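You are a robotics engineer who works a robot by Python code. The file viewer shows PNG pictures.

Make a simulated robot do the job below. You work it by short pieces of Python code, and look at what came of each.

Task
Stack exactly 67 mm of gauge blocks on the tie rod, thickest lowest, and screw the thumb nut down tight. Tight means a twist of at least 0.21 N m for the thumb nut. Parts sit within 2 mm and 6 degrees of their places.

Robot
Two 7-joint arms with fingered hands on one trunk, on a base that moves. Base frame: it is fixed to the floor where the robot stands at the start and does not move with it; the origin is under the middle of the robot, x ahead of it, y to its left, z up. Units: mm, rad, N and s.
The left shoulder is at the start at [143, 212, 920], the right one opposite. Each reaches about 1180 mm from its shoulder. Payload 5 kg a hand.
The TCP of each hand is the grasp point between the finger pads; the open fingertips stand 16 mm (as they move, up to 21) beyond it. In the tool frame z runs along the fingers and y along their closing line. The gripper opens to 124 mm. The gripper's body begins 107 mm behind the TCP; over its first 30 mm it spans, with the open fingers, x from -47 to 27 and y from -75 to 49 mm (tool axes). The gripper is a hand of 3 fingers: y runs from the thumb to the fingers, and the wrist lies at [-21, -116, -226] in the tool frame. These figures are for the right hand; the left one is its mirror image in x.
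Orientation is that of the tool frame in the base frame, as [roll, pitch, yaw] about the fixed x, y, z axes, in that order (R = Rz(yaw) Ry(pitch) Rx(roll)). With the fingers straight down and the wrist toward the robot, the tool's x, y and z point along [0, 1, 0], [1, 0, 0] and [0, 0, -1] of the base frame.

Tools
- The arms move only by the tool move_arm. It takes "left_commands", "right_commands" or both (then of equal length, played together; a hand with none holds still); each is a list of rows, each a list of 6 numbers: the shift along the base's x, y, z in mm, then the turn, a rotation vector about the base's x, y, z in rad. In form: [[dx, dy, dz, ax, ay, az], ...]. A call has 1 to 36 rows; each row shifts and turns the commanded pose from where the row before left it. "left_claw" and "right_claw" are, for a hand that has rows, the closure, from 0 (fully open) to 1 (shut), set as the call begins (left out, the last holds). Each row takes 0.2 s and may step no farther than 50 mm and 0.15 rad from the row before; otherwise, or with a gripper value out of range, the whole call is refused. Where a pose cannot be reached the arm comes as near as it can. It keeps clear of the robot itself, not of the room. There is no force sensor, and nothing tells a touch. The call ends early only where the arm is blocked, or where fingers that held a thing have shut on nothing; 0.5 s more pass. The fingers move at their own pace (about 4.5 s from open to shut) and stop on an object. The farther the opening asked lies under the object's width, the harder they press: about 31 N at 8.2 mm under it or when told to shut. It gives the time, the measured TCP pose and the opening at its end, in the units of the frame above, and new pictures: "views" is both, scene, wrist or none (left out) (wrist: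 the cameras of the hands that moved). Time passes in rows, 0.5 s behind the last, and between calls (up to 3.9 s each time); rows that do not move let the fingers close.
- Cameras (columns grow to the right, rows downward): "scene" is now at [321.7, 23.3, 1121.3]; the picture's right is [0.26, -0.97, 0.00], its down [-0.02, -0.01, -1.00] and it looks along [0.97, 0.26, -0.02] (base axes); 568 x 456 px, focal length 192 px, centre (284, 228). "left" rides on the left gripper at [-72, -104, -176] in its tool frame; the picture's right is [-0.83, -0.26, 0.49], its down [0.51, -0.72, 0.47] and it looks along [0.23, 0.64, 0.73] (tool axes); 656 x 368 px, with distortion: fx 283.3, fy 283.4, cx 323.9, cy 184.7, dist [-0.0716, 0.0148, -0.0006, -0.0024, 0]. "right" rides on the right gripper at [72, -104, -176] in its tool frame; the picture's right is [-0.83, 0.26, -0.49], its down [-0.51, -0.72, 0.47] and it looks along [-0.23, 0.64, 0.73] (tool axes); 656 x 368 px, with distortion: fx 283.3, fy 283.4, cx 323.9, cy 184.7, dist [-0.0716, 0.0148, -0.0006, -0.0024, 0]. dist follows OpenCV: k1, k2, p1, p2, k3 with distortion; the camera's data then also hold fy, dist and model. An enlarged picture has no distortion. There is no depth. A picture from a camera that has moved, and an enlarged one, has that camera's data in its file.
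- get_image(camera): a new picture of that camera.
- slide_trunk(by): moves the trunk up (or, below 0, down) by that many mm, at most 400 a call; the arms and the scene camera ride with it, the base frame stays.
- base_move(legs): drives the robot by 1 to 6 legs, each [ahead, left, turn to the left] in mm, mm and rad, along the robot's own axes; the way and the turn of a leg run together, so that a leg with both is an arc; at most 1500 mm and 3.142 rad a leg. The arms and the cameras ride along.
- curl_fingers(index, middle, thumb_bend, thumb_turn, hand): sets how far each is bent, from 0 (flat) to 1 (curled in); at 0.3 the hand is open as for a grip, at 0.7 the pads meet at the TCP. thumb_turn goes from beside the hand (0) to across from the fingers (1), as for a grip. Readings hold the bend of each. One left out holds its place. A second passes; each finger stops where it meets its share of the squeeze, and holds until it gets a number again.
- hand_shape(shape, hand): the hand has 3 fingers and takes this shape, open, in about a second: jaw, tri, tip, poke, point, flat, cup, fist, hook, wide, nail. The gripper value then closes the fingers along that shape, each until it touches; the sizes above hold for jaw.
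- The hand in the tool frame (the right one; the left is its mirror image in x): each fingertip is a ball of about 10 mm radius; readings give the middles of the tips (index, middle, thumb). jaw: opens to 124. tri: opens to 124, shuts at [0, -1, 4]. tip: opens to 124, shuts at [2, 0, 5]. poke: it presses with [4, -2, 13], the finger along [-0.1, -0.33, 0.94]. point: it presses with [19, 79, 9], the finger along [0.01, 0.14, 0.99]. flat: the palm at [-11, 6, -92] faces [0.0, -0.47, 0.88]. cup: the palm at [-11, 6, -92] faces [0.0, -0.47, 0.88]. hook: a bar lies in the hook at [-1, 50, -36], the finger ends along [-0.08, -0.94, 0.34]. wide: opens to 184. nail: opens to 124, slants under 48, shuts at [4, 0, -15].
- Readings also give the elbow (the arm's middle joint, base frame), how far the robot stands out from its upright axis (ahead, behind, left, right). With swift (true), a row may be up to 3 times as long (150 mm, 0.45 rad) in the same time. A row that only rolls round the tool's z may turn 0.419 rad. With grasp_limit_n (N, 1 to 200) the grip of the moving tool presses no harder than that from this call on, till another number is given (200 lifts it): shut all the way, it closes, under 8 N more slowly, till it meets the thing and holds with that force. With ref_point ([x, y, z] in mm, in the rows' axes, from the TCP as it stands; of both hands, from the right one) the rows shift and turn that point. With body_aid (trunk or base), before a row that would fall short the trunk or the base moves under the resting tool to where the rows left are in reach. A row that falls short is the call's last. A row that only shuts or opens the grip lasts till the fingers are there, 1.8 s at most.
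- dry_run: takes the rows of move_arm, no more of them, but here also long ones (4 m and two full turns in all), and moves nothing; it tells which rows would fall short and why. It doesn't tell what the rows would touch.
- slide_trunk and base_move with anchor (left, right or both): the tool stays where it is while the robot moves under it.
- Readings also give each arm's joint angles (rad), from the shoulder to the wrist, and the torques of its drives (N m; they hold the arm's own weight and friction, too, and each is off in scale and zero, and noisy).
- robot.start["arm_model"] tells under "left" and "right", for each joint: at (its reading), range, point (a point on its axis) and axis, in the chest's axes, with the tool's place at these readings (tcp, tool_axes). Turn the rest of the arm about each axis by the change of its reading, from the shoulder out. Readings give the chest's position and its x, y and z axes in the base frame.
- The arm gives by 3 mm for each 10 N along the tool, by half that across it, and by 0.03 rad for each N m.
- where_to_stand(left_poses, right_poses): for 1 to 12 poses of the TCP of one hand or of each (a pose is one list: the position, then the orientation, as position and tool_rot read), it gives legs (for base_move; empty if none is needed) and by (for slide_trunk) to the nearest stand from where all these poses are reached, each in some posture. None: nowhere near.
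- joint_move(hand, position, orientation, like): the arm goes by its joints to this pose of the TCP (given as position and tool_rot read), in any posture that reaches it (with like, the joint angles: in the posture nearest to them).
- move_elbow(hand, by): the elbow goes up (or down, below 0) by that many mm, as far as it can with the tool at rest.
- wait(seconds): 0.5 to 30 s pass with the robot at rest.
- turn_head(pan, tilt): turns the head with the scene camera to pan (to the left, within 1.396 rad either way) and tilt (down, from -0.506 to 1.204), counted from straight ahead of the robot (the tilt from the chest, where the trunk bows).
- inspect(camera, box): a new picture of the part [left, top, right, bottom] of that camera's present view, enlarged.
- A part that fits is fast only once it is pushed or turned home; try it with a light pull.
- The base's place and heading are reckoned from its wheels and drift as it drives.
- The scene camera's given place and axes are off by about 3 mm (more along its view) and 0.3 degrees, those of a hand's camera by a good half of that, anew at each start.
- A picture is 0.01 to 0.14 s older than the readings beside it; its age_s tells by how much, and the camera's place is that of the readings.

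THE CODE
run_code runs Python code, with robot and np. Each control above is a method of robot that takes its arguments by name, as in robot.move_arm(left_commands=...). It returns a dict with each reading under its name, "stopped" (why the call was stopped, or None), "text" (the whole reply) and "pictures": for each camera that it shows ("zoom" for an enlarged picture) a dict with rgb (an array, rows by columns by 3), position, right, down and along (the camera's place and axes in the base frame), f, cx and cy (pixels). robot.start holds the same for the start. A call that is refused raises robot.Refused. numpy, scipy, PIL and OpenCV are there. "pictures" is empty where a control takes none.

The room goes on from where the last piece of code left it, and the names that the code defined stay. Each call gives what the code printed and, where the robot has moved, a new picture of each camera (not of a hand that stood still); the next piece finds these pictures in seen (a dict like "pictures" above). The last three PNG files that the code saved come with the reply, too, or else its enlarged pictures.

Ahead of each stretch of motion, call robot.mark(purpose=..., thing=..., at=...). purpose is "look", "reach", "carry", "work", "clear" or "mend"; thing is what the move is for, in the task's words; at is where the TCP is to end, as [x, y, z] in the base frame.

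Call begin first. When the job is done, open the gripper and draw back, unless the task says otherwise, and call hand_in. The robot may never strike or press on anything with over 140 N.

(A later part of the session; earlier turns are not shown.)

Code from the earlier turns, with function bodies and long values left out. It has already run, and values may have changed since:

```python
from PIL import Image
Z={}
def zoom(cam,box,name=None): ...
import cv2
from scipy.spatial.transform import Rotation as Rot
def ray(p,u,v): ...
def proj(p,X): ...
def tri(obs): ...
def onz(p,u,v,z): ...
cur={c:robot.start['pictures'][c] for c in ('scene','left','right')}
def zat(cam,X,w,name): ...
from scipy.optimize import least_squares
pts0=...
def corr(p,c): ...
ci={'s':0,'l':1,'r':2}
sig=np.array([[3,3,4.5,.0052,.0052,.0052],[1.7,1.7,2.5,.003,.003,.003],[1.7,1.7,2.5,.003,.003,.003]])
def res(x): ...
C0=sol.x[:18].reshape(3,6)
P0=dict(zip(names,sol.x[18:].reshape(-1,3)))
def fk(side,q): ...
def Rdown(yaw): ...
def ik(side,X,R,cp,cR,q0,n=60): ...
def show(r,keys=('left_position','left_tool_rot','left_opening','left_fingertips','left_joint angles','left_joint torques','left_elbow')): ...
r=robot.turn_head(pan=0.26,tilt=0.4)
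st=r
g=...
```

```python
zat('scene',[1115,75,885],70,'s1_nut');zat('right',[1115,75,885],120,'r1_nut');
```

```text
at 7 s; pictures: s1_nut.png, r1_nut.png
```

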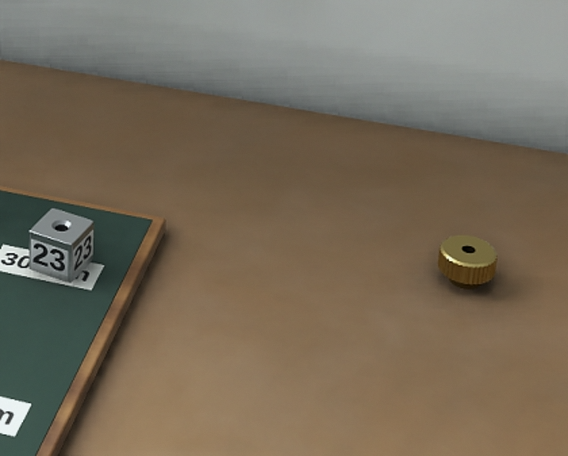

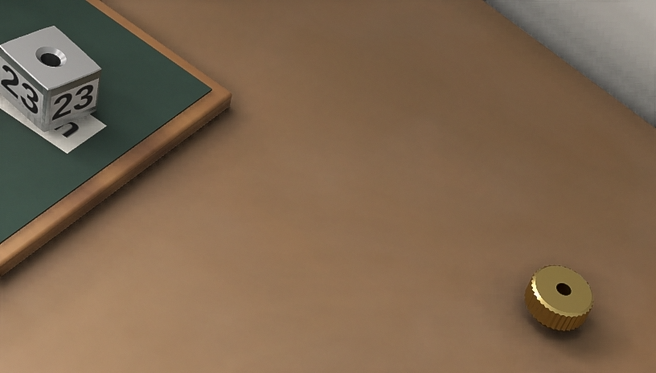

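```python
OBS={n:list(v) for n,v in pts0.items()}
def add(im,**kw):
    for n,uv in kw.items():
        n=n.lstrip('_');OBS.setdefault(n,[]).append((im,)+tuple(uv))
add('s1_30',h30=(220,227),h14=(264.5,149.5),h18=(297,362.5),h50=(456,62),_30a=(161,227),_30b=(213,260),_30c=(279,226),_14a=(209,161),_14b=(278,178),_14c=(319,139),_14d=(253,123))
add('l1_30',h30=(332,231),h14=(202,96.5),h18=(578.5,297.5),_30a=(276,284),_30b=(381,277),_30c=(386,179),_30d=(285,190),_14a=(166,154),_14b=(255,116),_14c=(237,43),_14d=(151,79))
add('r1_rod',rodtop=(347,118),wFL=(87,234),wBL=(245.5,50),wBR=(494,196),pFL=(204,232),pFR=(322,297),pBR=(401,188),pBL=(291,124.5))
add('s1_rod',rodtop=(277.5,101),wFL=(98,349.5),wBL=(122,188.5),wBR=(376,260.5),wFR=(380.5,438),pFL=(181,325),pFR=(301.5,361),pBR=(303,257),pBL=(191,230))
add('r1_30',h30=(152,135.5),h14=(332.5,40),h50=(612,61),_30a=(55,99),_30b=(113,183),_30c=(249,174),_30d=(191,93),_14a=(239,19),_14b=(330,91),_14c=(424,62))
add('l1_nut',nut=(549.5,14.5))
add('s1_nut',nut=(468.5,249.5),h23=(62,226))
add('r1_nut',nut=(563.5,289),h23=(51.5,57),_23b=(48,91),_23c=(101,70),_23d=(54,26))
def key(im):
    h=im.split('_')[0];return h[0],int(h[1:] or 0)
PT=dict(P0);CM=C0.copy();NZ={}
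def ba():
    global PT,CM,NZ,DR
    names=list(OBS);ks=sorted({key(o[0]) for v in OBS.values() for o in v})
    ims=sorted({o[0] for v in OBS.values() for o in v})
    by={im:([i for i,n in enumerate(names) for o in OBS[n] if o[0]==im],np.array([o[1:] for n in names for o in OBS[n] if o[0]==im],float)) for im in ims}
    nk=len(ks);sn=np.array([.35,.35,.35,.0008,.0008,.0008])
    def unpack(x): return x[:18].reshape(3,6),x[18:21],x[21:21+6*nk].reshape(nk,6),x[21+6*nk:].reshape(-1,3)
    def res(x):
        C,dr,N,P=unpack(x);r=[(C/sig).ravel(),(N/sn).ravel(),dr/[10,10,.02]]
        Pold=Rot.from_rotvec([0,0,dr[2]]).apply(P)+[dr[0],dr[1],0]
        for im in ims:
            k=key(im);idx,uv=by[im]
            r.append((proj(corr(Z[im],C[ci[k[0]]]+N[ks.index(k)]),(Pold if k[1]==0 else P)[idx])-uv).ravel()/0.8)
        d=dict(zip(names,P))
        r.append(np.array([d['h30'][2]-30-(d['h23'][2]-23),d['h30'][2]-30-(d['h14'][2]-14),d['h30'][2]-30-(d['h18'][2]-18),d['h30'][2]-30-(d['h50'][2]-50),d['wFL'][2]-d['wBR'][2],d['wFR'][2]-d['wBL'][2],*(d['rodtop']-d['rodbot'])[:2]])/0.15)
        return np.concatenate(r)
    x0=np.concatenate([CM.ravel(),np.zeros(3+6*nk)]+[PT[n] if n in PT else tri(OBS[n])[0] for n in names])
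    sol=least_squares(res,x0,loss='soft_l1',x_scale='jac')
    CM,DR,N,P=unpack(sol.x);PT=dict(zip(names,P));NZ=dict(zip(ks,N))
    print('rms',np.std(sol.fun),'drift',DR[:2],np.degrees(DR[2]));print(np.c_[CM[:,:3],np.degrees(CM[:,3:])])
    for n in ('nut','rodtop','rodbot','h30','h23','h14'):print(n,PT[n])
    print('platen',np.mean([PT[k] for k in ('pFL','pFR','pBR','pBL')],0))
    for b,kk in (('30',['30'+k for k in 'abcd']),('23',['23'+k for k in 'abcd']),('14',['14'+k for k in 'abcd']),('w',['wFL','wFR','wBR','wBL'])):
        q=[PT[k] for k in kk];print(b,np.mean(q,0),np.degrees(np.angle(sum(complex(*(q[(i+1)%4]-q[i])[:2])**4 for i in range(4)))/4))
ba()
def cam(im):
    k=key(im);return corr(Z[im],CM[ci[k[0]]]+NZ.get(k,0))
# where could the right hand wait so that it is clear and its camera sees the rod from the side?
def handcam(side,X,R):
    p0=robot.start['pictures'][side];R0=Rot.from_euler('xyz',robot.start[side+'_tool_rot']).as_matrix();X0=np.array(robot.start[side+'_position'])
    q=dict(p0);T=R@R0.T;q['position']=X+T@(p0['position']-X0)
    for k in ('right','down','along'):q[k]=T@p0[k]
    return q
for X,yw in [([800,-400,1000],40),([800,-400,1000],60),([780,-380,980],50),([850,-400,1000],50),([760,-400,1000],30),([800,-380,1000],20)]:
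    q=handcam('right',np.array(X,float),Rdown(np.radians(yw)))
    print(X,yw,q['position'],proj(q,np.array([PT['rodtop']+[0,0,45],PT['rodtop'],PT['rodbot'],PT['h30'],PT['nut']])).round().tolist())
```

```text
rms 0.7677875565978284 drift [0.47 0.47] -0.2071308485014526
[[ 6.59 -1.59  1.02 -0.06  0.13 -0.09]
 [-0.91 -0.02 -0.83 -0.02 -0.12  0.08]
 [-0.81  1.24  0.05 -0.14  0.11 -0.21]]
nut [1139.12  -21.4   878.22]
rodtop [804.16 -41.22 969.06]
rodbot [804.12 -41.31 890.62]
h30 [1044.63  304.83  899.2 ]
h23 [1085.59  174.88  892.15]
h14 [1109.33  319.04  883.26]
platen [803.89 -41.26 890.68]
30 [1044.54  304.83  899.17] -27.59578978212905
23 [1085.61  174.95  891.92] -15.275966561929382
14 [1109.28  319.23  882.77] -9.931964432435633
w [803.84 -41.15 885.79] -4.116318076213615
[800, -400, 1000] 40 [ 674.59 -410.86 1176.89] [[177.0, -63.0], [172.0, -23.0], [166.0, 33.0], [235.0, -65.0], [329.0, 48.0]]
[800, -400, 1000] 60 [ 685.86 -453.1  1176.89] [[280.0, -24.0], [268.0, 6.0], [251.0, 50.0], [333.0, -8.0], [392.0, 96.0]]
[780, -380, 980] 50 [ 658.38 -412.47 1156.89] [[258.0, -46.0], [246.0, -10.0], [230.0, 40.0], [301.0, -37.0], [377.0, 73.0]]
[850, -400, 1000] 50 [ 728.38 -432.47 1176.89] [[189.0, -61.0], [183.0, -22.0], [175.0, 33.0], [269.0, -44.0], [345.0, 67.0]]
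[760, -400, 1000] 30 [ 634.61 -388.92 1176.89] [[153.0, -71.0], [151.0, -28.0], [147.0, 30.0], [190.0, -88.0], [305.0, 27.0]]
[800, -380, 1000] 20 [ 678.44 -347.31 1176.89] [[36.0, -81.0], [50.0, -23.0], [65.0, 49.0], [96.0, -119.0], [257.0, 15.0]]
at 7 s; pictures: none, as the robot has not moved
```

```python
def Rof(r,s='left'): return Rot.from_euler('xyz',r[s+'_tool_rot']).as_matrix()
CMD={s:[np.array(st[s+'_position'],float),Rof(st,s)] for s in ('left','right')}
def ease(n):
    t=np.arange(1,n+1)/n;return (1-np.cos(np.pi*t))/2
def rows_of(poses,s='left'):
    X,R=CMD[s];out=[]
    for X2,R2 in poses:
        out.append([float(v) for v in np.r_[X2-X,Rot.from_matrix(R2@R.T).as_rotvec()]]);X,R=X2,R2
    return out
def line(X1,R1,n,s='left',frm=None,lin=False):
    X,R=frm or CMD[s];X1=np.array(X1,float);R1=R if R1 is None else R1
    w=Rot.from_matrix(R1@R.T).as_rotvec()
    return [(X+(X1-X)*t,Rot.from_rotvec(w*t).as_matrix()@R) for t in (np.arange(1,n+1)/n if lin else ease(n))]
def Rtilt(yaw,tilt): return Rdown(np.radians(yaw))@Rot.from_rotvec([-np.radians(tilt),0,0]).as_matrix()
for X,yw,tl in [([900,-290,980],50,30),([900,-290,980],55,35),([880,-290,970],50,35),([930,-280,980],60,35),([860,-300,970],45,35)]:
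    R=Rtilt(yw,tl);q=handcam('right',np.array(X,float),R)
    print(X,yw,tl,q['position'],'wrist',X+R@[-21,-116,-226],proj(q,np.array([PT['rodtop']+[0,0,45],PT['rodtop'],PT['rodbot'],PT['h30'],PT['nut']])).round().tolist())
    print('   ',robot.dry_run(right_commands=rows_of(line(X,R,14,'right'),'right'))['text'])
```

```text
[900, -290, 980] 50 30 [ 730.4  -379.65 1081.66] wrist [ 778.88 -467.02 1117.72] [[142.0, 32.0], [126.0, 73.0], [103.0, 136.0], [208.0, 84.0], [297.0, 179.0]]
    right hand would fall short: row 10, 11, 12 (row 10: joint 7 at its end (1 is at the shoulder); short by 8.0 mm and 0.035 rad; another posture of the arm reaches the last pose; with body_aid the robot looks for a place from which the rows are in reach)
right fingertips at the last pose, as now bent (base frame): [[934.0, -235.0, 1012.0], [954.0, -250.0, 1012.0], [861.0, -337.0, 943.0]]
[900, -290, 980] 55 35 [ 734.17 -400.79 1065.79] wrist [ 788.35 -486.07 1098.59] [[160.0, 52.0], [143.0, 89.0], [116.0, 148.0], [219.0, 112.0], [301.0, 201.0]]
    right hand would fall short: row 10, 11, 12, 13 (row 10: joint 7 at its end (1 is at the shoulder); short by 25.0 mm and 0.105 rad; another posture of the arm reaches the last pose; with body_aid the robot looks for a place from which the rows are in reach)
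right fingertips at the last pose, as now bent (base frame): [[928.0, -235.0, 1018.0], [949.0, -248.0, 1017.0], [867.0, -337.0, 937.0]]
[880, -290, 970] 50 35 [ 705.14 -385.92 1055.79] wrist [ 751.68 -475.59 1088.59] [[164.0, 44.0], [146.0, 82.0], [118.0, 143.0], [208.0, 101.0], [297.0, 191.0]]
    every row is in reach
right fingertips at the last pose, as now bent (base frame): [[912.0, -237.0, 1007.0], [932.0, -252.0, 1007.0], [843.0, -334.0, 927.0]]
[930, -280, 980] 60 35 [ 774.45 -404.83 1065.79] wrist [ 835.86 -485.05 1098.59] [[152.0, 48.0], [134.0, 85.0], [108.0, 145.0], [229.0, 118.0], [305.0, 209.0]]
    right hand would fall short: row 9, 10, 11, 12, 13 (row 9: joint 7 at its end (1 is at the shoulder); short by 13.0 mm and 0.052 rad; another posture of the arm reaches the last pose; with body_aid the robot looks for a place from which the rows are in reach)
right fingertips at the last pose, as now bent (base frame): [[953.0, -223.0, 1018.0], [975.0, -234.0, 1017.0], [902.0, -330.0, 937.0]]
[860, -300, 970] 45 35 [ 677.45 -380.31 1055.79] wrist [ 716.   -473.7  1088.59] [[161.0, 42.0], [143.0, 80.0], [116.0, 141.0], [193.0, 92.0], [287.0, 181.0]]
    every row is in reach
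right fingertips at the last pose, as now bent (base frame): [[897.0, -250.0, 1007.0], [915.0, -267.0, 1007.0], [820.0, -341.0, 927.0]]
at 7 s; pictures: scene
```

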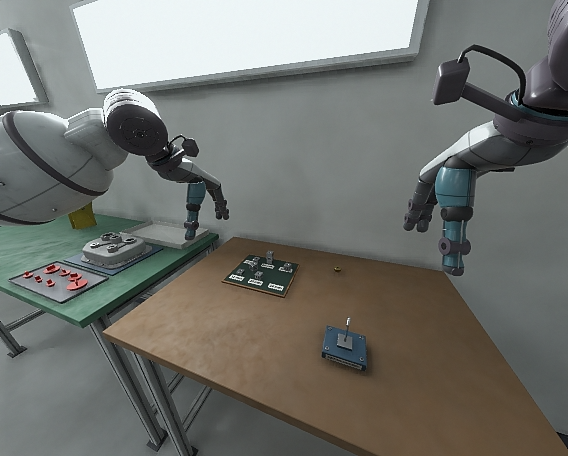

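```python
def mv(poses,claw=None,right=None,views='none',quiet=False,**kw):
    global st
    a=dict(left_commands=rows_of(poses),views=views,**kw)
    if right is not None:a['right_commands']=rows_of(right,'right')
    if claw is not None:a['left_claw']=float(claw)
    st=robot.move_arm(**a)
    CMD['left']=[poses[-1][0].copy(),poses[-1][1].copy()]
    if right is not None:CMD['right']=[right[-1][0].copy(),right[-1][1].copy()]
    if not quiet or st['stopped']:
        show(st)
        print('  cmd',CMD['left'][0],'err',np.array(st['left_position'])-CMD['left'][0],np.degrees(Rot.from_matrix(Rof(st)@CMD['left'][1].T).as_rotvec()))
    return st
def refresh():
    for c in ('scene','left','right'):cur[c]=robot.get_image(camera=c)['pictures'][c]
R30=Rdown(np.radians(-27.6))
G30=np.r_[PT['h30'][:2],0]-R30@[3,0,0]
L=line(G30+[0,0,945],R30,14);Rr=line([880,-300,970],Rtilt(48,35),14,'right')
d=robot.dry_run(left_commands=rows_of(L),right_commands=rows_of(Rr,'right'));print(d['text'])
if 'every row' in d['text']:
    robot.mark(purpose='reach',thing='30 mm gauge block',at=(G30+[0,0,899]).tolist())
    mv(L,claw=0.66,right=Rr);print(st['text'])
    refresh()
    zat('scene',[1055,300,910],50,'s2_30');zat('left',[1055,300,905],200,'l2_30');zat('right',[1055,300,910],56,'r2_30');
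```

```text
every row is in reach
left fingertips at the last pose, as now bent (base frame): [[1103.0, 261.0, 941.0], [1115.0, 283.0, 940.0], [981.0, 335.0, 943.0]]
right fingertips at the last pose, as now bent (base frame): [[914.0, -249.0, 1007.0], [934.0, -264.0, 1007.0], [842.0, -343.0, 927.0]]
t 10.8 stopped None
  left_position [1044.8, 301.5, 944.9]
  left_tool_rot [-3.139, -0.003, 1.089]
  left_opening 41.0
  left_fingertips [[-8.2, 30.1, 4.5], [16.2, 30.7, 4.9], [-0.4, -31.7, 3.7]]
  left_joint angles [1.888, 0.96, -1.15, 1.607, 1.349, -1.143, 0.122]
  left_joint torques [55.47, 5.96, 15.14, 1.11, 0.1, 1.05, 0.0]
  left_elbow [576.3, 587.2, 1085.6]
  cmd [1043.24  302.17  945.  ] err [ 1.56 -0.67 -0.1 ] [ 0.22  0.05 -0.  ]
clock: 10.8
left_position: [1044.8, 301.5, 944.9]
left_tool_rot: [-3.139, -0.003, 1.089]
left_opening: 41.0
left_shape: jaw
left_bend: [0.57, 0.56, 0.57, 1.0]
left_fingertips: [[-8.2, 30.1, 4.5], [16.2, 30.7, 4.9], [-0.4, -31.7, 3.7]]
left_joint angles: [1.888, 0.96, -1.15, 1.607, 1.349, -1.143, 0.122]
left_joint torques: [55.47, 5.96, 15.14, 1.11, 0.1, 1.05, 0.0]
left_elbow: [576.3, 587.2, 1085.6]
right_position: [881.2, -299.9, 970.2]
right_tool_rot: [2.536, 0.003, 2.408]
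right_opening: 124.2
right_shape: jaw
right_bend: [0.3, 0.3, 0.3, 0.97]
right_fingertips: [[9.5, 70.9, 4.0], [-16.3, 72.4, 4.6], [-0.2, -72.1, 1.7]]
right_joint angles: [0.147, 2.053, -0.003, 2.053, -2.203, -0.398, -2.435]
right_joint torques: [22.9, 25.35, 14.01, -2.89, 0.68, -1.41, 0.32]
right_elbow: [408.7, -631.9, 1333.7]
left joints allow a turn about the tool's z of: [2.793, -3.142]
right joints allow a turn about the tool's z of: [6.283, -1.396]
trunk travel left (down, up): [-339.0, 225.0]
robot x, y, heading: [193.5, 0.7, 0.005]
stands out: [933.0, 287.0, 675.0, 729.0]
chest position: [265.6, 0.9, 1157.7]
chest axes: [[0.8378, 0.0043, -0.546], [-0.0053, 1.0, -0.0001], [0.546, 0.003, 0.8378]]
head pan, tilt: [0.26, 0.401]
at 11 s; pictures: scene, right, left, s2_30.png, l2_30.png, r2_30.png
```

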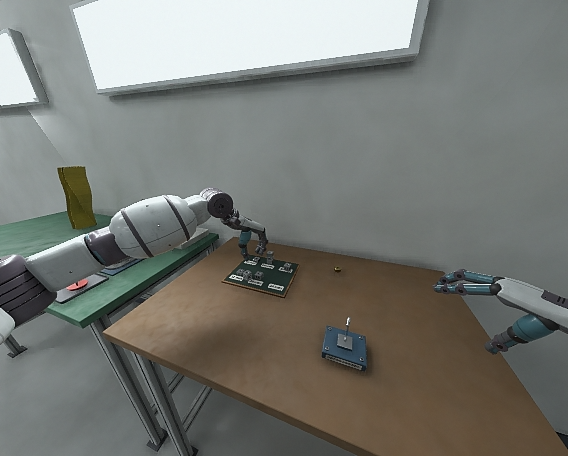

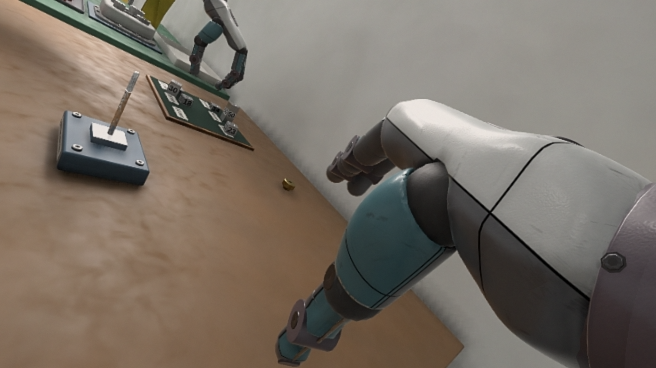

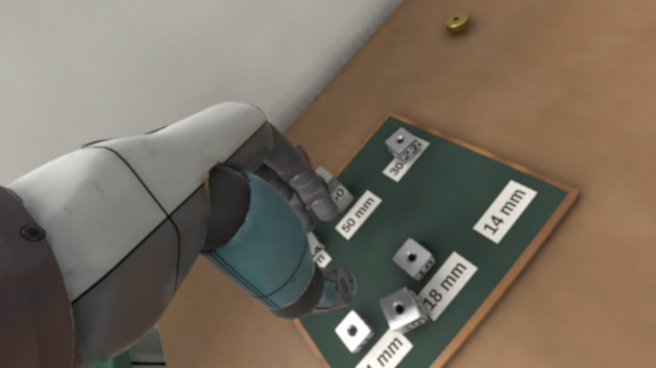

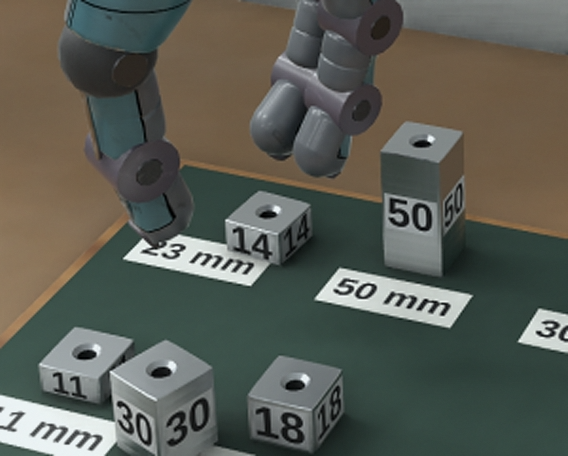

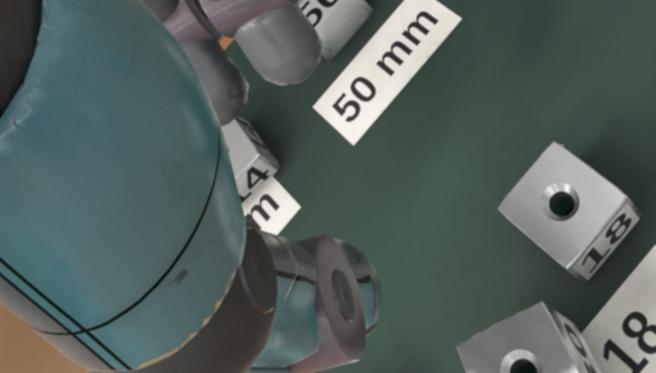

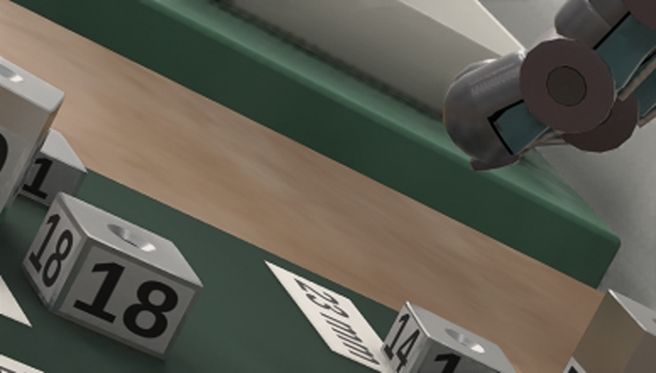

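```python
print(onz(cam('s2_30'),161,371,899.2))
zat('scene',[1000,305,885],45,'s2_b');zat('left',[1000,305,888],210,'l2_b');zat('right',[1000,305,885],56,'r2_b');
```

```text
[985.8  304.69 899.2 ]
at 11 s; pictures: s2_b.png, l2_b.png, r2_b.png
```

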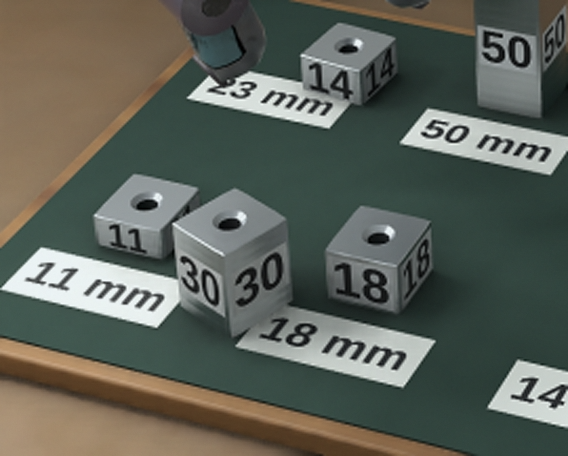

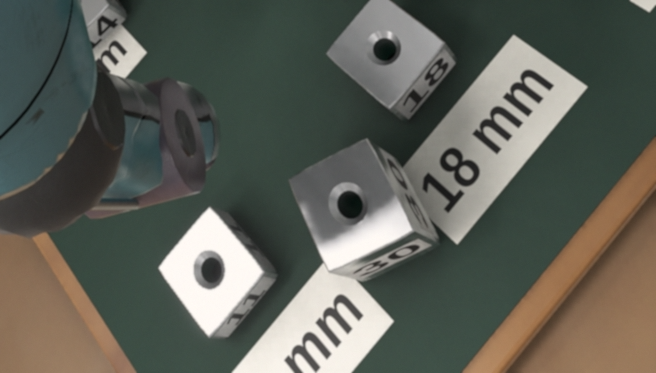

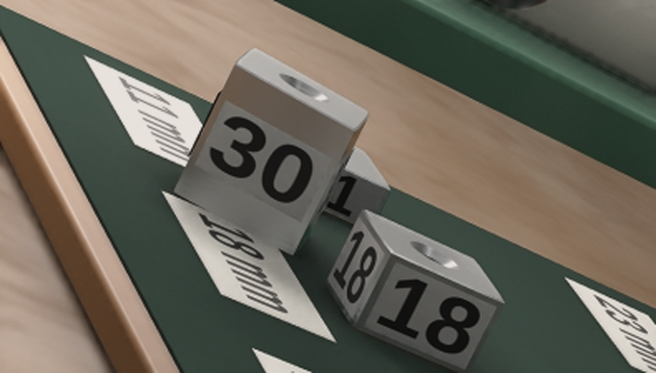

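```python
zat('left',PT['h23'],110,'l2_23');zat('left',PT['nut'],110,'l2_nut');zat('right',[804,-41,918],170,'r2_rod');
```

```text
at 11 s; pictures: l2_23.png, l2_nut.png, r2_rod.png
```

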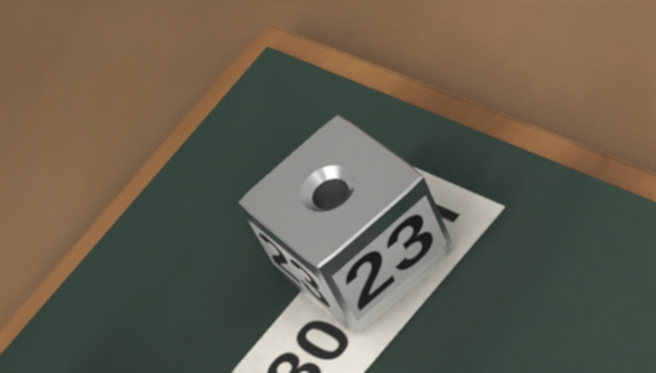

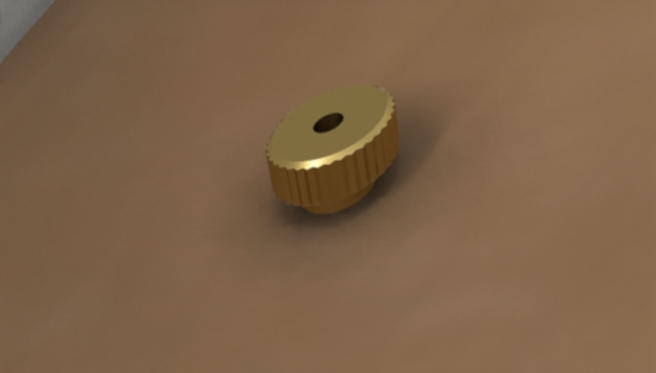

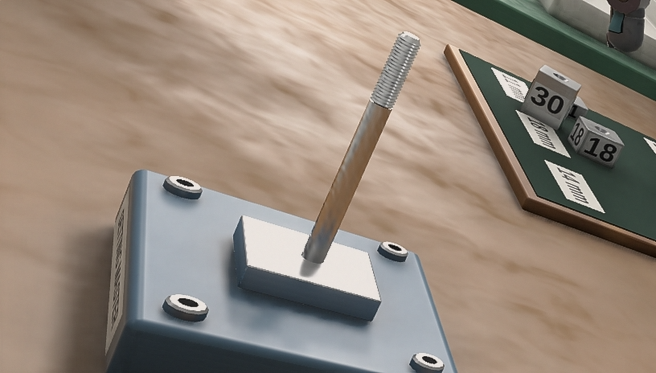

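```python
add('s2_b',n30=(229.5,221.5),h18=(379,235),h11=(147,201),h14=(349.5,45),n30a=(172,223),n30b=(224,255),n30c=(287,220),n30d=(236,188))
add('s2_30',n30=(161,371),h18=(296,382),h14=(269,210),h50=(422.5,140),h11=(86.5,351))
add('l2_b',n30=(348.5,202.5),h18=(383.5,47),h11=(209.5,269.5),n30a=(328,271),n30b=(411,227),n30c=(368,138),n30d=(289,180))
add('r2_b',n30=(303.5,88),h18=(435,255),n30b=(237,66),n30c=(356,133),n30d=(369,109),n30a=(252,46))
add('r2_30',h18=(132,238),h14=(466,342))
add('l2_23',h23=(328,188),_23a=(239,203),_23b=(318,267),_23c=(422,176),_23d=(338,115))
add('l2_nut',nut=(328,123))
add('r2_rod',rodtop=(411,36),wFL=(183,183),wFR=(186,302.5),wBL=(393.5,247),wBR=(427.5,359),pFL=(243,215),pFR=(247,266),pBR=(381,302),pBL=(368,252))
ba()
q=[PT['n30'+k] for k in 'abcd'];c30=(np.mean(q,0)+PT['n30'])/2;y30=np.angle(sum(complex(*(q[(i+1)%4]-q[i])[:2])**4 for i in range(4)))/4
print(c30,np.degrees(y30),[np.linalg.norm(q[(i+1)%4]-q[i]) for i in range(4)])
R30=Rdown(y30)
for nm,z,cs in (('18',887.2,[(327,52),(391,107),(444,42)]),('11',880.2,[(159,268),(210,337),(264,272),(211,207)])):
    print(nm,[(R30.T@(onz(cam('l2_b'),*uv,z)-c30)).round(1).tolist() for uv in cs])
```

```text
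rms 13.888929419591433 drift [0.42 0.19] -0.18535197195867206
[[ 5.9  -2.1   0.77 -0.02  0.13 -0.04]
 [-2.05  0.2  -1.66 -0.   -0.18  0.12]
 [-0.91  1.   -0.72 -0.09  0.07 -0.15]]
nut [1139.85  -20.76  878.69]
rodtop [804.34 -40.5  969.43]
rodbot [804.3  -40.56 890.97]
h30 [1045.42  305.96  899.84]
h23 [1086.29  175.79  892.78]
h14 [1110.45  320.22  883.86]
platen [804.22 -40.48 890.91]
30 [1045.3   305.94  899.85] -27.6236856174074
23 [1086.34  175.88  892.47] -15.80608921477738
14 [1110.19  320.37  883.45] -9.980845881264143
w [803.98 -40.32 886.21] -4.208497808220318
[987.71 306.37 899.59] -25.32690197470114 [np.float64(23.131243730714555), np.float64(23.14105838194058), np.float64(23.30381317145346), np.float64(23.320455149347488)]
18 [[-11.0, 41.4, 12.4], [-19.6, 19.4, 12.4], [-41.0, 28.0, 12.4]]
11 [[64.1, 12.1, 19.4], [55.5, -9.7, 19.4], [34.0, -1.3, 19.4], [42.1, 20.4, 19.4]]
at 11 s; pictures: none, as the robot has not moved
```

```python
def resid(th=2.5):
    for n in OBS:
        for im,u,v in OBS[n]:
            X=PT[n] if key(im)[1] else Rot.from_rotvec([0,0,DR[2]]).apply(PT[n])+[DR[0],DR[1],0]
            e=proj(cam(im),X)[0]-[u,v]
            if np.linalg.norm(e)>th:print(n,im,e)
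resid()
for k,v in NZ.items():print(k,v[:3],np.degrees(v[3:]))
```

```text
pBR s1_rod [-0.08  3.76]
23a l2_23 [74.53 64.35]
23b l_23 [-2.54  3.53]
23b l2_23 [100.82 -88.19]
23c l2_23 [-80.78 -61.58]
23d l_23 [ 3.29 -1.2 ]
23d l2_23 [-95.52  84.57]
('l', 0) [0.24 0.12 0.16] [-0.05  0.02  0.  ]
('l', 1) [-0.19 -0.26 -0.07] [ 0.08 -0.04 -0.01]
('l', 2) [-0.09  0.11 -0.11] [-0.01  0.    0.01]
('r', 0) [-0.08 -0.07 -0.02] [-0.02 -0.02 -0.  ]
('r', 1) [0.06 0.18 0.11] [-0.01  0.08 -0.01]
('r', 2) [-0.01 -0.06 -0.11] [ 0.02 -0.02  0.  ]
('s', 0) [0.03 0.12 0.01] [-0.01  0.01  0.  ]
('s', 1) [-0.   -0.07 -0.08] [ 0.01 -0.01 -0.01]
('s', 2) [ 0.   -0.08  0.07] [ 0.   -0.    0.01]
at 11 s; pictures: none, as the robot has not moved
```

```python
for k in 'abcd':OBS['23'+k]=[o for o in OBS['23'+k] if o[0]!='l2_23']
add('l2_23',_23d=(239,203),_23a=(318,267),_23b=(422,176),_23c=(338,115))
OBS['pBR']=[o for o in OBS['pBR'] if o[0]!='s1_rod']
ba();resid()
q=[PT['n30'+k] for k in 'abcd'];c30=(np.mean(q,0)+PT['n30'])/2;y30=np.angle(sum(complex(*(q[(i+1)%4]-q[i])[:2])**4 for i in range(4)))/4
print(c30,np.degrees(y30))
def rect(im,O,eu,ev,ur,vr,name,s=8,marks=(),grid=10):
    # picture rectified onto the plane O+u*eu+v*ev (v downward), with ticks in mm
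    p=cam(im);U,V=np.meshgrid(np.arange(ur[0],ur[1],1/s),np.arange(vr[0],vr[1],1/s))
    uv=proj(p,(O+U[...,None]*eu+V[...,None]*ev).reshape(-1,3)).reshape(U.shape+(2,)).astype(np.float32)
    I=cv2.remap(np.ascontiguousarray(p['rgb']),uv[...,0]-.5,uv[...,1]-.5,cv2.INTER_CUBIC);J=I.copy()
    for u in range(int(np.ceil(ur[0]/grid))*grid,ur[1],grid):
        x=int((u-ur[0])*s);cv2.line(J,(x,0),(x,I.shape[0]),(255,255,0),1);cv2.putText(I,str(u),(x+2,12),0,.4,(255,255,0),1);cv2.putText(J,str(u),(x+2,12),0,.4,(255,255,0),1)
    for v in range(int(np.ceil(vr[0]/grid))*grid,vr[1],grid):
        y=int((v-vr[0])*s);cv2.line(J,(0,y),(I.shape[1],y),(255,255,0),1);cv2.putText(I,str(v),(2,y-2),0,.4,(255,255,0),1);cv2.putText(J,str(v),(2,y-2),0,.4,(255,255,0),1)
    I=cv2.addWeighted(I,.7,J,.3,0)
    for u,v,rad in marks:cv2.circle(I,(int((u-ur[0])*s),int((v-vr[0])*s)),int(rad*s),(255,0,0),1)
    Image.fromarray(I).save(name+'.png')
X=np.array(st['left_position']);R=Rof(st);T=np.array(st['left_fingertips'])
zat('right',X+[0,0,8],90,'r2_f')
rect('r2_f',X+R@[-8.2,0,0],R[:,1],R[:,2],(-60,60),(-40,30),'fing',marks=[(T[0,1],T[0,2],10),(T[2,1],T[2,2],10)])
```

```text
rms 0.7443164728723491 drift [0.38 0.35] -0.19441081698187473
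[[ 5.82 -2.13  0.83 -0.03  0.14 -0.04]
 [-1.97  0.13 -1.62 -0.   -0.18  0.14]
 [-1.02  0.98 -0.73 -0.1   0.08 -0.15]]
nut [1139.78  -20.77  878.57]
rodtop [804.3  -40.51 969.39]
rodbot [804.26 -40.57 890.92]
h30 [1045.41  305.93  899.72]
h23 [1086.28  175.76  892.67]
h14 [1110.47  320.19  883.73]
platen [804.18 -40.49 890.83]
30 [1045.3   305.91  899.74] -27.623080707516593
23 [1086.34  175.84  892.38] -14.73916777548633
14 [1110.2   320.35  883.31] -9.984905514137154
w [803.94 -40.33 886.17] -4.2113145147315265
[987.76 306.37 899.47] -25.342087963304078
at 11 s; pictures: r2_f.png, fing.png
```

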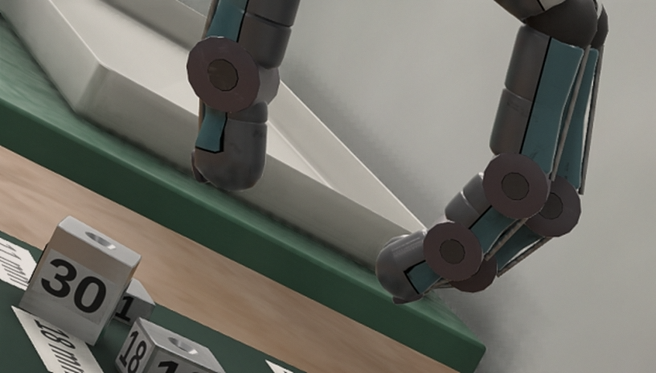

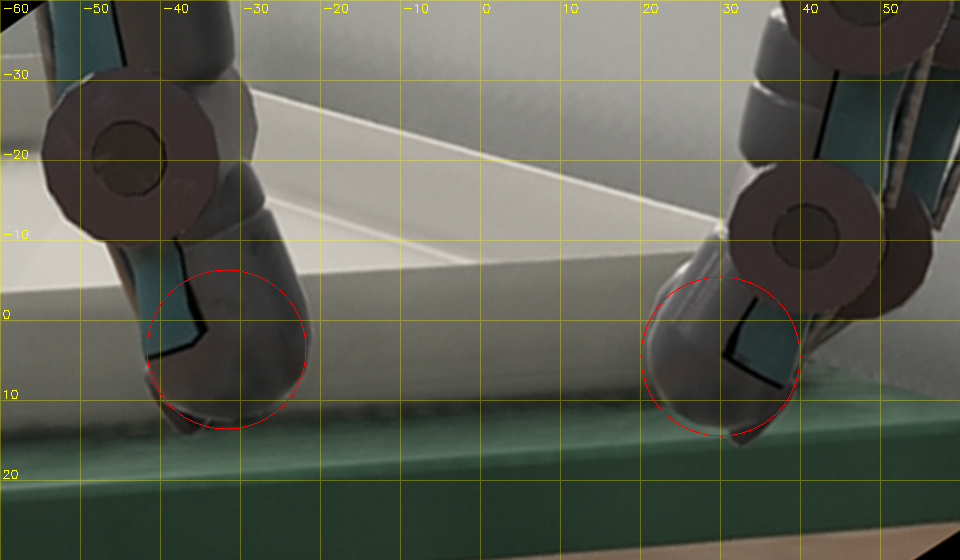

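```python
R30=Rdown(y30+np.pi/2)
G30=np.r_[c30[:2],0]-R30@[3.5,-0.7,0]
BIAS=np.array([1.0,-0.4,0])
L=line(G30+[0,0,924]-BIAS,R30,18)
d=robot.dry_run(left_commands=rows_of(L)+[[0,0,-27,0,0,0]]);print(d['text'])
if 'every row' in d['text']:
    robot.mark(purpose='reach',thing='30 mm gauge block',at=(G30+[0,0,898]).tolist())
    mv(L,claw=0.69)
    refresh()
    zat('scene',c30,45,'s3_b');zat('left',c30,210,'l3_b');zat('right',c30+[0,0,5],66,'r3_b');
```

```text
every row is in reach
left fingertips at the last pose, as now bent (base frame): [[1011.0, 329.0, 892.0], [990.0, 340.0, 892.0], [977.0, 277.0, 893.0]]
t 14.9 stopped None
  left_position [991.1, 305.7, 922.9]
  left_tool_rot [-3.142, -0.001, 2.702]
  left_opening 39.3
  left_fingertips [[-8.3, 29.2, 5.0], [15.9, 27.4, 5.1], [0.4, -29.4, 3.6]]
  left_joint angles [1.998, 0.819, -1.361, 1.763, 0.876, -1.951, 1.899]
  left_joint torques [58.21, 4.03, 15.49, 1.03, -0.65, -0.26, -0.2]
  left_elbow [627.1, 538.7, 1101.6]
  cmd [990.22 305.91 924.  ] err [ 0.88 -0.21 -1.1 ] [0.05 0.04 0.16]
at 15 s; pictures: scene, left, s3_b.png, l3_b.png, r3_b.png
```

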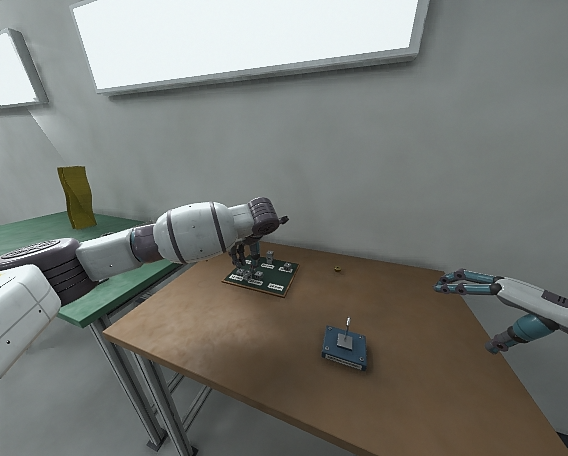

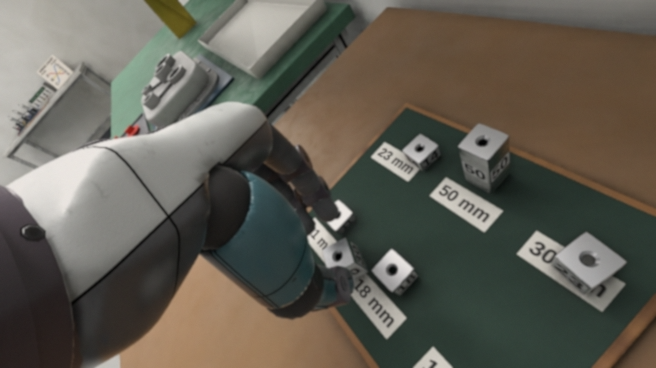

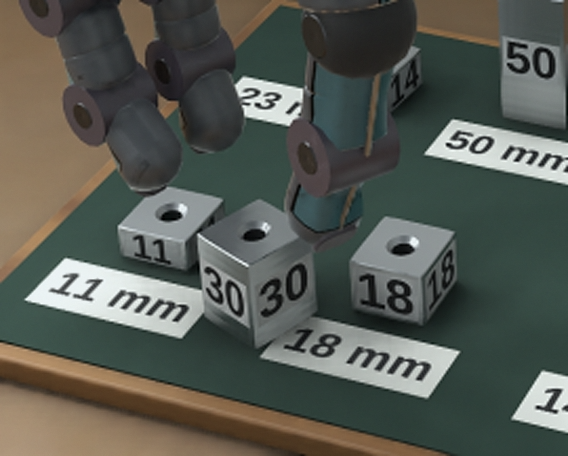

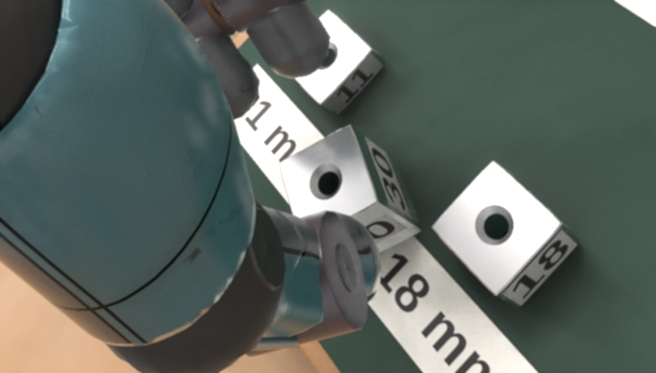

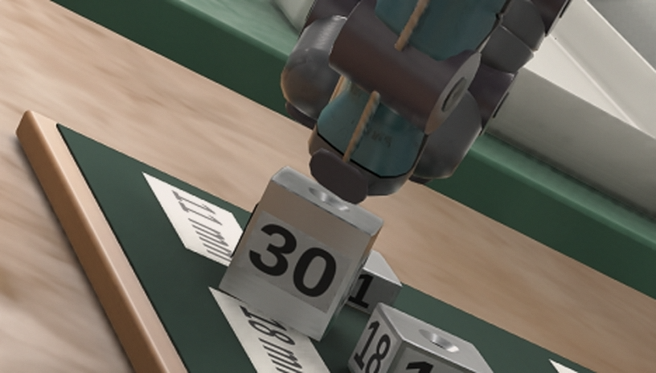

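```python
zat('left',PT['h23'],130,'l3_23');zat('left',(PT['h14']+PT['h50'])/2,130,'l3_14');
print(onz(cam('l3_b'),326,182,899.6),c30)
```

```text
[985.51 307.83 899.6 ] [987.76 306.37 899.47]
at 15 s; pictures: l3_23.png, l3_14.png
```

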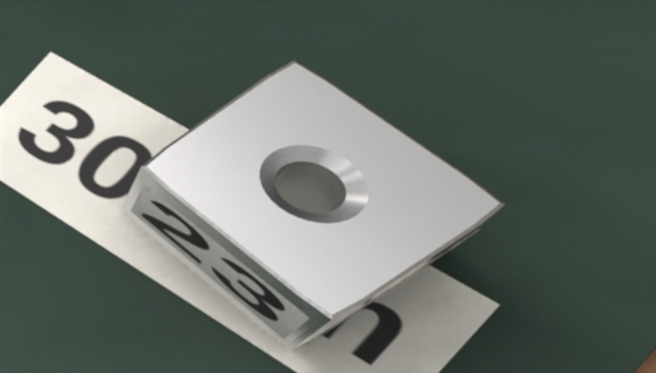

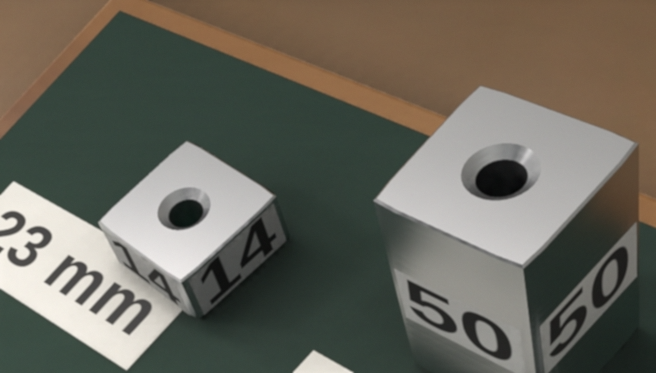

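```python
add('l3_b',n30=(326,182),h18=(494,224.5),n30d=(349,124),n30a=(279,162))
add('l3_23',h23=(314.5,184),_23a=(143,168),_23b=(329,319),_23c=(504,205),_23d=(294,62))
add('l3_14',h14=(184,209),h50=(500.5,173),_14a=(99,222),_14b=(182,281),_14c=(277,197),_14d=(186,141))
add('s3_b',n30=(255.5,232.5),h18=(403,246),h11=(171.5,212.5))
ba();resid()
q=[PT['n30'+k] for k in 'abcd'];c30=(np.mean(q,0)+PT['n30'])/2;y30=np.angle(sum(complex(*(q[(i+1)%4]-q[i])[:2])**4 for i in range(4)))/4
print(c30,np.degrees(y30),'in tool',Rof(st).T@(c30-st['left_position']))
for k,v in NZ.items():print(k,v[:3],np.degrees(v[3:]))
z=PT['h23'][2]
print('csink',np.linalg.norm(onz(cam('l3_23'),260,178,z)-onz(cam('l3_23'),369,190,z)),'bore',np.linalg.norm(onz(cam('l3_23'),273,183,z-2)-onz(cam('l3_23'),346,192,z-2)))
```

```text
rms 0.7625015178784206 drift [0.29 0.53] -0.18894671167832058
[[ 6.6  -1.97  0.89 -0.05  0.07 -0.07]
 [-0.61  0.37 -1.84 -0.05 -0.21  0.05]
 [-0.97  1.   -0.41 -0.09  0.03 -0.23]]
nut [1138.73  -20.59  878.68]
rodtop [803.87 -40.74 969.46]
rodbot [803.83 -40.81 891.1 ]
h30 [1043.96  305.4   899.83]
h23 [1085.09  175.5   892.72]
h14 [1108.71  319.71  883.88]
platen [803.72 -40.75 891.02]
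30 [1043.87  305.39  899.81] -27.53921151659381
23 [1085.    175.6   892.49] -14.624201342303714
14 [1108.67  319.92  883.38] -9.935387078208015
w [803.49 -40.59 886.37] -4.12032698580912
30b l_30 [-2.07 -1.41]
[986.5  305.8  899.53] -25.288388009533005 in tool [ 4.18 -1.87 23.37]
('l', 0) [0.15 0.1  0.25] [-0.06  0.01  0.  ]
('l', 1) [-0.31 -0.18 -0.1 ] [ 0.06 -0.04 -0.  ]
('l', 2) [-0.22  0.03 -0.28] [0.01 0.   0.05]
('l', 3) [0.37 0.05 0.09] [-0.02  0.01 -0.04]
('r', 0) [-0.02 -0.01  0.02] [-0.03 -0.01 -0.01]
('r', 1) [0.06 0.38 0.1 ] [-0.02  0.09 -0.02]
('r', 2) [-0.07 -0.26 -0.13] [ 0.05 -0.04  0.02]
('s', 0) [-0.01  0.07 -0.04] [-0.    0.01  0.02]
('s', 1) [ 0.03 -0.02 -0.03] [-0.   -0.   -0.02]
('s', 2) [ 0.04 -0.04  0.09] [-0.01  0.    0.  ]
('s', 3) [-0.02 -0.03 -0.02] [ 0.01 -0.    0.  ]
csink 9.990880497063626 bore 6.7591642631403035
at 15 s; pictures: none, as the robot has not moved
```

```python
def to(Xm,R=None,n=6,**kw):
    # aim so that the measured TCP ends at Xm, given the present tracking offset
    off=np.array(st['left_position'])-CMD['left'][0]
    return line(np.array(Xm,float)-off,R,n,**kw)
def hold(n): return [(CMD['left'][0].copy(),CMD['left'][1].copy())]*n
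G30=np.r_[c30[:2],898]-R30@[3.7,-0.6,0]
robot.mark(purpose='reach',thing='30 mm gauge block',at=G30.tolist())
mv(to(G30,R30,5))
mv(hold(1),claw=1.0,grasp_limit_n=18)
refresh()
zat('scene',c30,45,'s4_b');zat('left',c30,160,'l4_b');zat('right',c30+[0,0,0],66,'r4_b');
```

```text
t 16.1 stopped None
  left_position [991.2, 304.8, 898.2]
  left_tool_rot [-3.142, -0.001, 2.7]
  left_opening 39.3
  left_fingertips [[-8.3, 29.2, 5.0], [15.9, 27.4, 5.1], [0.4, -29.4, 3.6]]
  left_joint angles [2.019, 0.824, -1.442, 1.765, 0.895, -1.897, 1.941]
  left_joint torques [56.97, 2.89, 14.24, 0.25, -0.82, -0.18, 0.06]
  left_elbow [629.0, 540.8, 1105.2]
  cmd [989.22 304.97 899.1 ] err [ 1.98 -0.17 -0.9 ] [0.05 0.04 0.04]
t 17.8 stopped None
  left_position [991.1, 304.8, 898.0]
  left_tool_rot [-3.142, -0.001, 2.702]
  left_opening 21.9
  left_fingertips [[-8.4, 18.5, 4.9], [15.5, 17.4, 3.2], [0.6, -20.3, 2.3]]
  left_joint angles [2.019, 0.824, -1.442, 1.765, 0.895, -1.897, 1.943]
  left_joint torques [58.03, 2.66, 15.38, 0.51, -0.89, -0.38, -0.21]
  left_elbow [629.0, 540.8, 1105.2]
  cmd [989.22 304.97 899.1 ] err [ 1.88 -0.17 -1.1 ] [0.05 0.04 0.16]
at 18 s; pictures: scene, left, s4_b.png, l4_b.png, r4_b.png
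```

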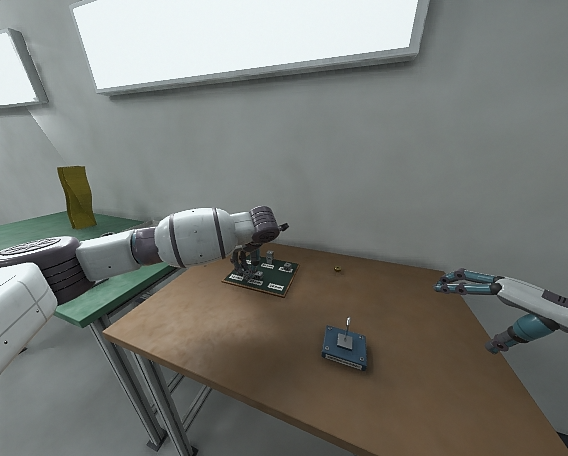

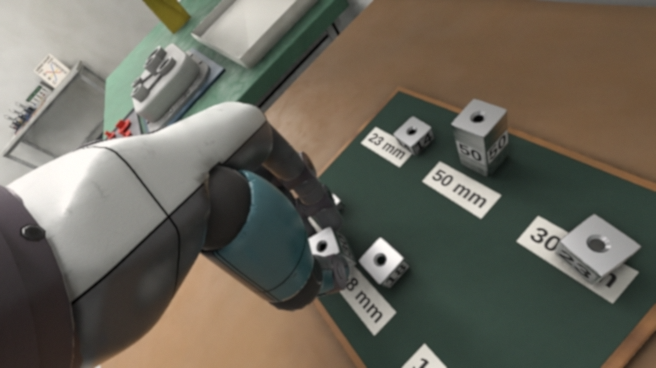

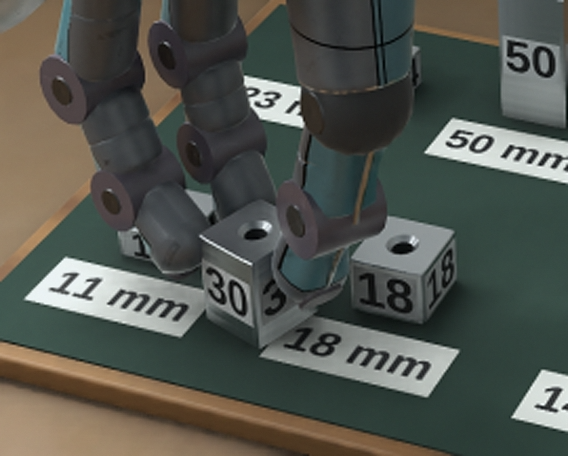

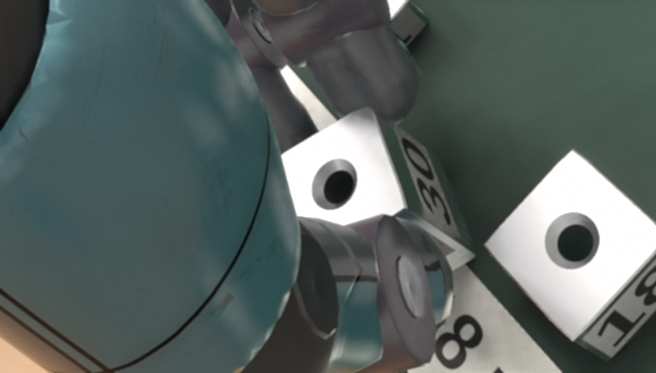

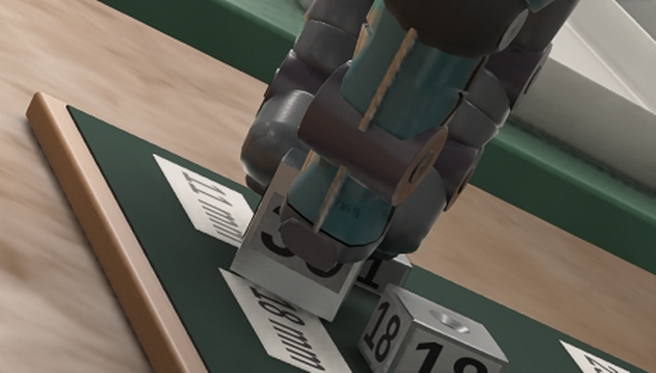

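```python
def intool(X): return Rof(st).T@(np.array(X)-st['left_position'])
def arc(X1,R1,n,up0,up1,r0=0.15,r1=0.9):
    X0,R0=CMD['left'];X1=np.array(X1,float)
    P=np.array([X0,X0+[0,0,up0*.5],X0+[0,0,up0],X1+[0,0,up1],X1+[0,0,up1*.5],X1])
    from scipy.special import comb
    t=np.linspace(0,1,400)[:,None];B=sum(comb(5,i)*t**i*(1-t)**(5-i)*P[i] for i in range(6))
    s=np.r_[0,np.cumsum(np.linalg.norm(np.diff(B,axis=0),axis=1))];s/=s[-1]
    w=Rot.from_matrix(R1@R0.T).as_rotvec();out=[]
    for i,e in enumerate(ease(n)):
        u=np.clip(((i+1)/n-r0)/(r1-r0),0,1);u=.5*u+.5*(1-np.cos(np.pi*u))/2
        out.append((np.array([np.interp(e,s,B[:,k]) for k in range(3)]),Rot.from_rotvec(w*u).as_matrix()@R0))
    return out
h=intool(onz(cam('l4_b'),334.5,184,899.7));print('hole in tool',h)
a=intool(onz(cam('l4_b'),369,107,899.7));b=intool(onz(cam('l4_b'),407,208,899.7));c=intool(onz(cam('l4_b'),282,155,899.7))
print(a,b,c,np.degrees(np.arctan2(*(a-b)[1::-1])),np.degrees(np.arctan2(*(c-a)[1::-1])))
ROD=(PT['rodtop']+PT['rodbot'])[:2]/2;YP=np.radians(-4.2)
RP=Rdown(YP)
H=np.r_[ROD,1005]-RP@[h[0],h[1],0]
L=arc(H-[1.2,-0.3,-0.5],RP,20,170,50)
print(np.array([p[0] for p in L]).round())
d=robot.dry_run(left_commands=rows_of(L)+[[0,0,-86,0,0,0]]);print(d['text'])
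if 'every row' in d['text']:
    robot.mark(purpose='carry',thing='30 mm gauge block',at=[H[0],H[1],919.5])
    mv(L);refresh()
    W=np.r_[ROD,985]
    zat('scene',W,50,'s5_b');zat('left',np.r_[ROD,995],130,'l5_b');zat('right',W,110,'r5_b');
```

```text
hole in tool [ 4.84 -2.24 -1.7 ]
[-6.51  8.76 -1.7 ] [ -7.21 -13.59  -1.71] [13.7   9.03 -1.68] 88.1987988451141 0.767231170616425
[[ 989.  305.  902.]
 [ 989.  305.  911.]
 [ 989.  304.  926.]
 [ 987.  301.  945.]
 [ 982.  292.  967.]
 [ 973.  274.  988.]
 [ 960.  250. 1006.]
 [ 945.  221. 1019.]
 [ 928.  190. 1028.]
 [ 911.  156. 1035.]
 [ 893.  123. 1039.]
 [ 876.   90. 1041.]
 [ 860.   59. 1041.]
 [ 845.   31. 1040.]
 [ 831.    5. 1037.]
 [ 820.  -16. 1032.]
 [ 811.  -33. 1026.]
 [ 806.  -43. 1017.]
 [ 805.  -45. 1008.]
 [ 805.  -45. 1006.]]
every row is in reach
left fingertips at the last pose, as now bent (base frame): [[823.0, -56.0, 914.0], [825.0, -31.0, 915.0], [785.0, -44.0, 916.0]]
t 22.3 stopped None
  left_position [806.1, -46.1, 1005.2]
  left_tool_rot [-3.141, -0.001, 1.499]
  left_opening 21.4
  left_fingertips [[-8.4, 18.5, 4.9], [14.4, 18.6, 3.7], [-1.8, -20.3, 2.9]]
  left_joint angles [2.295, 0.532, -1.511, 2.211, 1.107, -1.62, 1.581]
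  left_joint torques [53.55, 1.12, 13.68, -1.53, -1.03, 0.25, -0.05]
  left_elbow [702.6, 426.9, 1209.8]
  cmd [ 804.52  -45.46 1005.5 ] err [ 1.58 -0.64 -0.3 ] [0.06 0.03 0.09]
at 22 s; pictures: scene, left, s5_b.png, l5_b.png, r5_b.png
```

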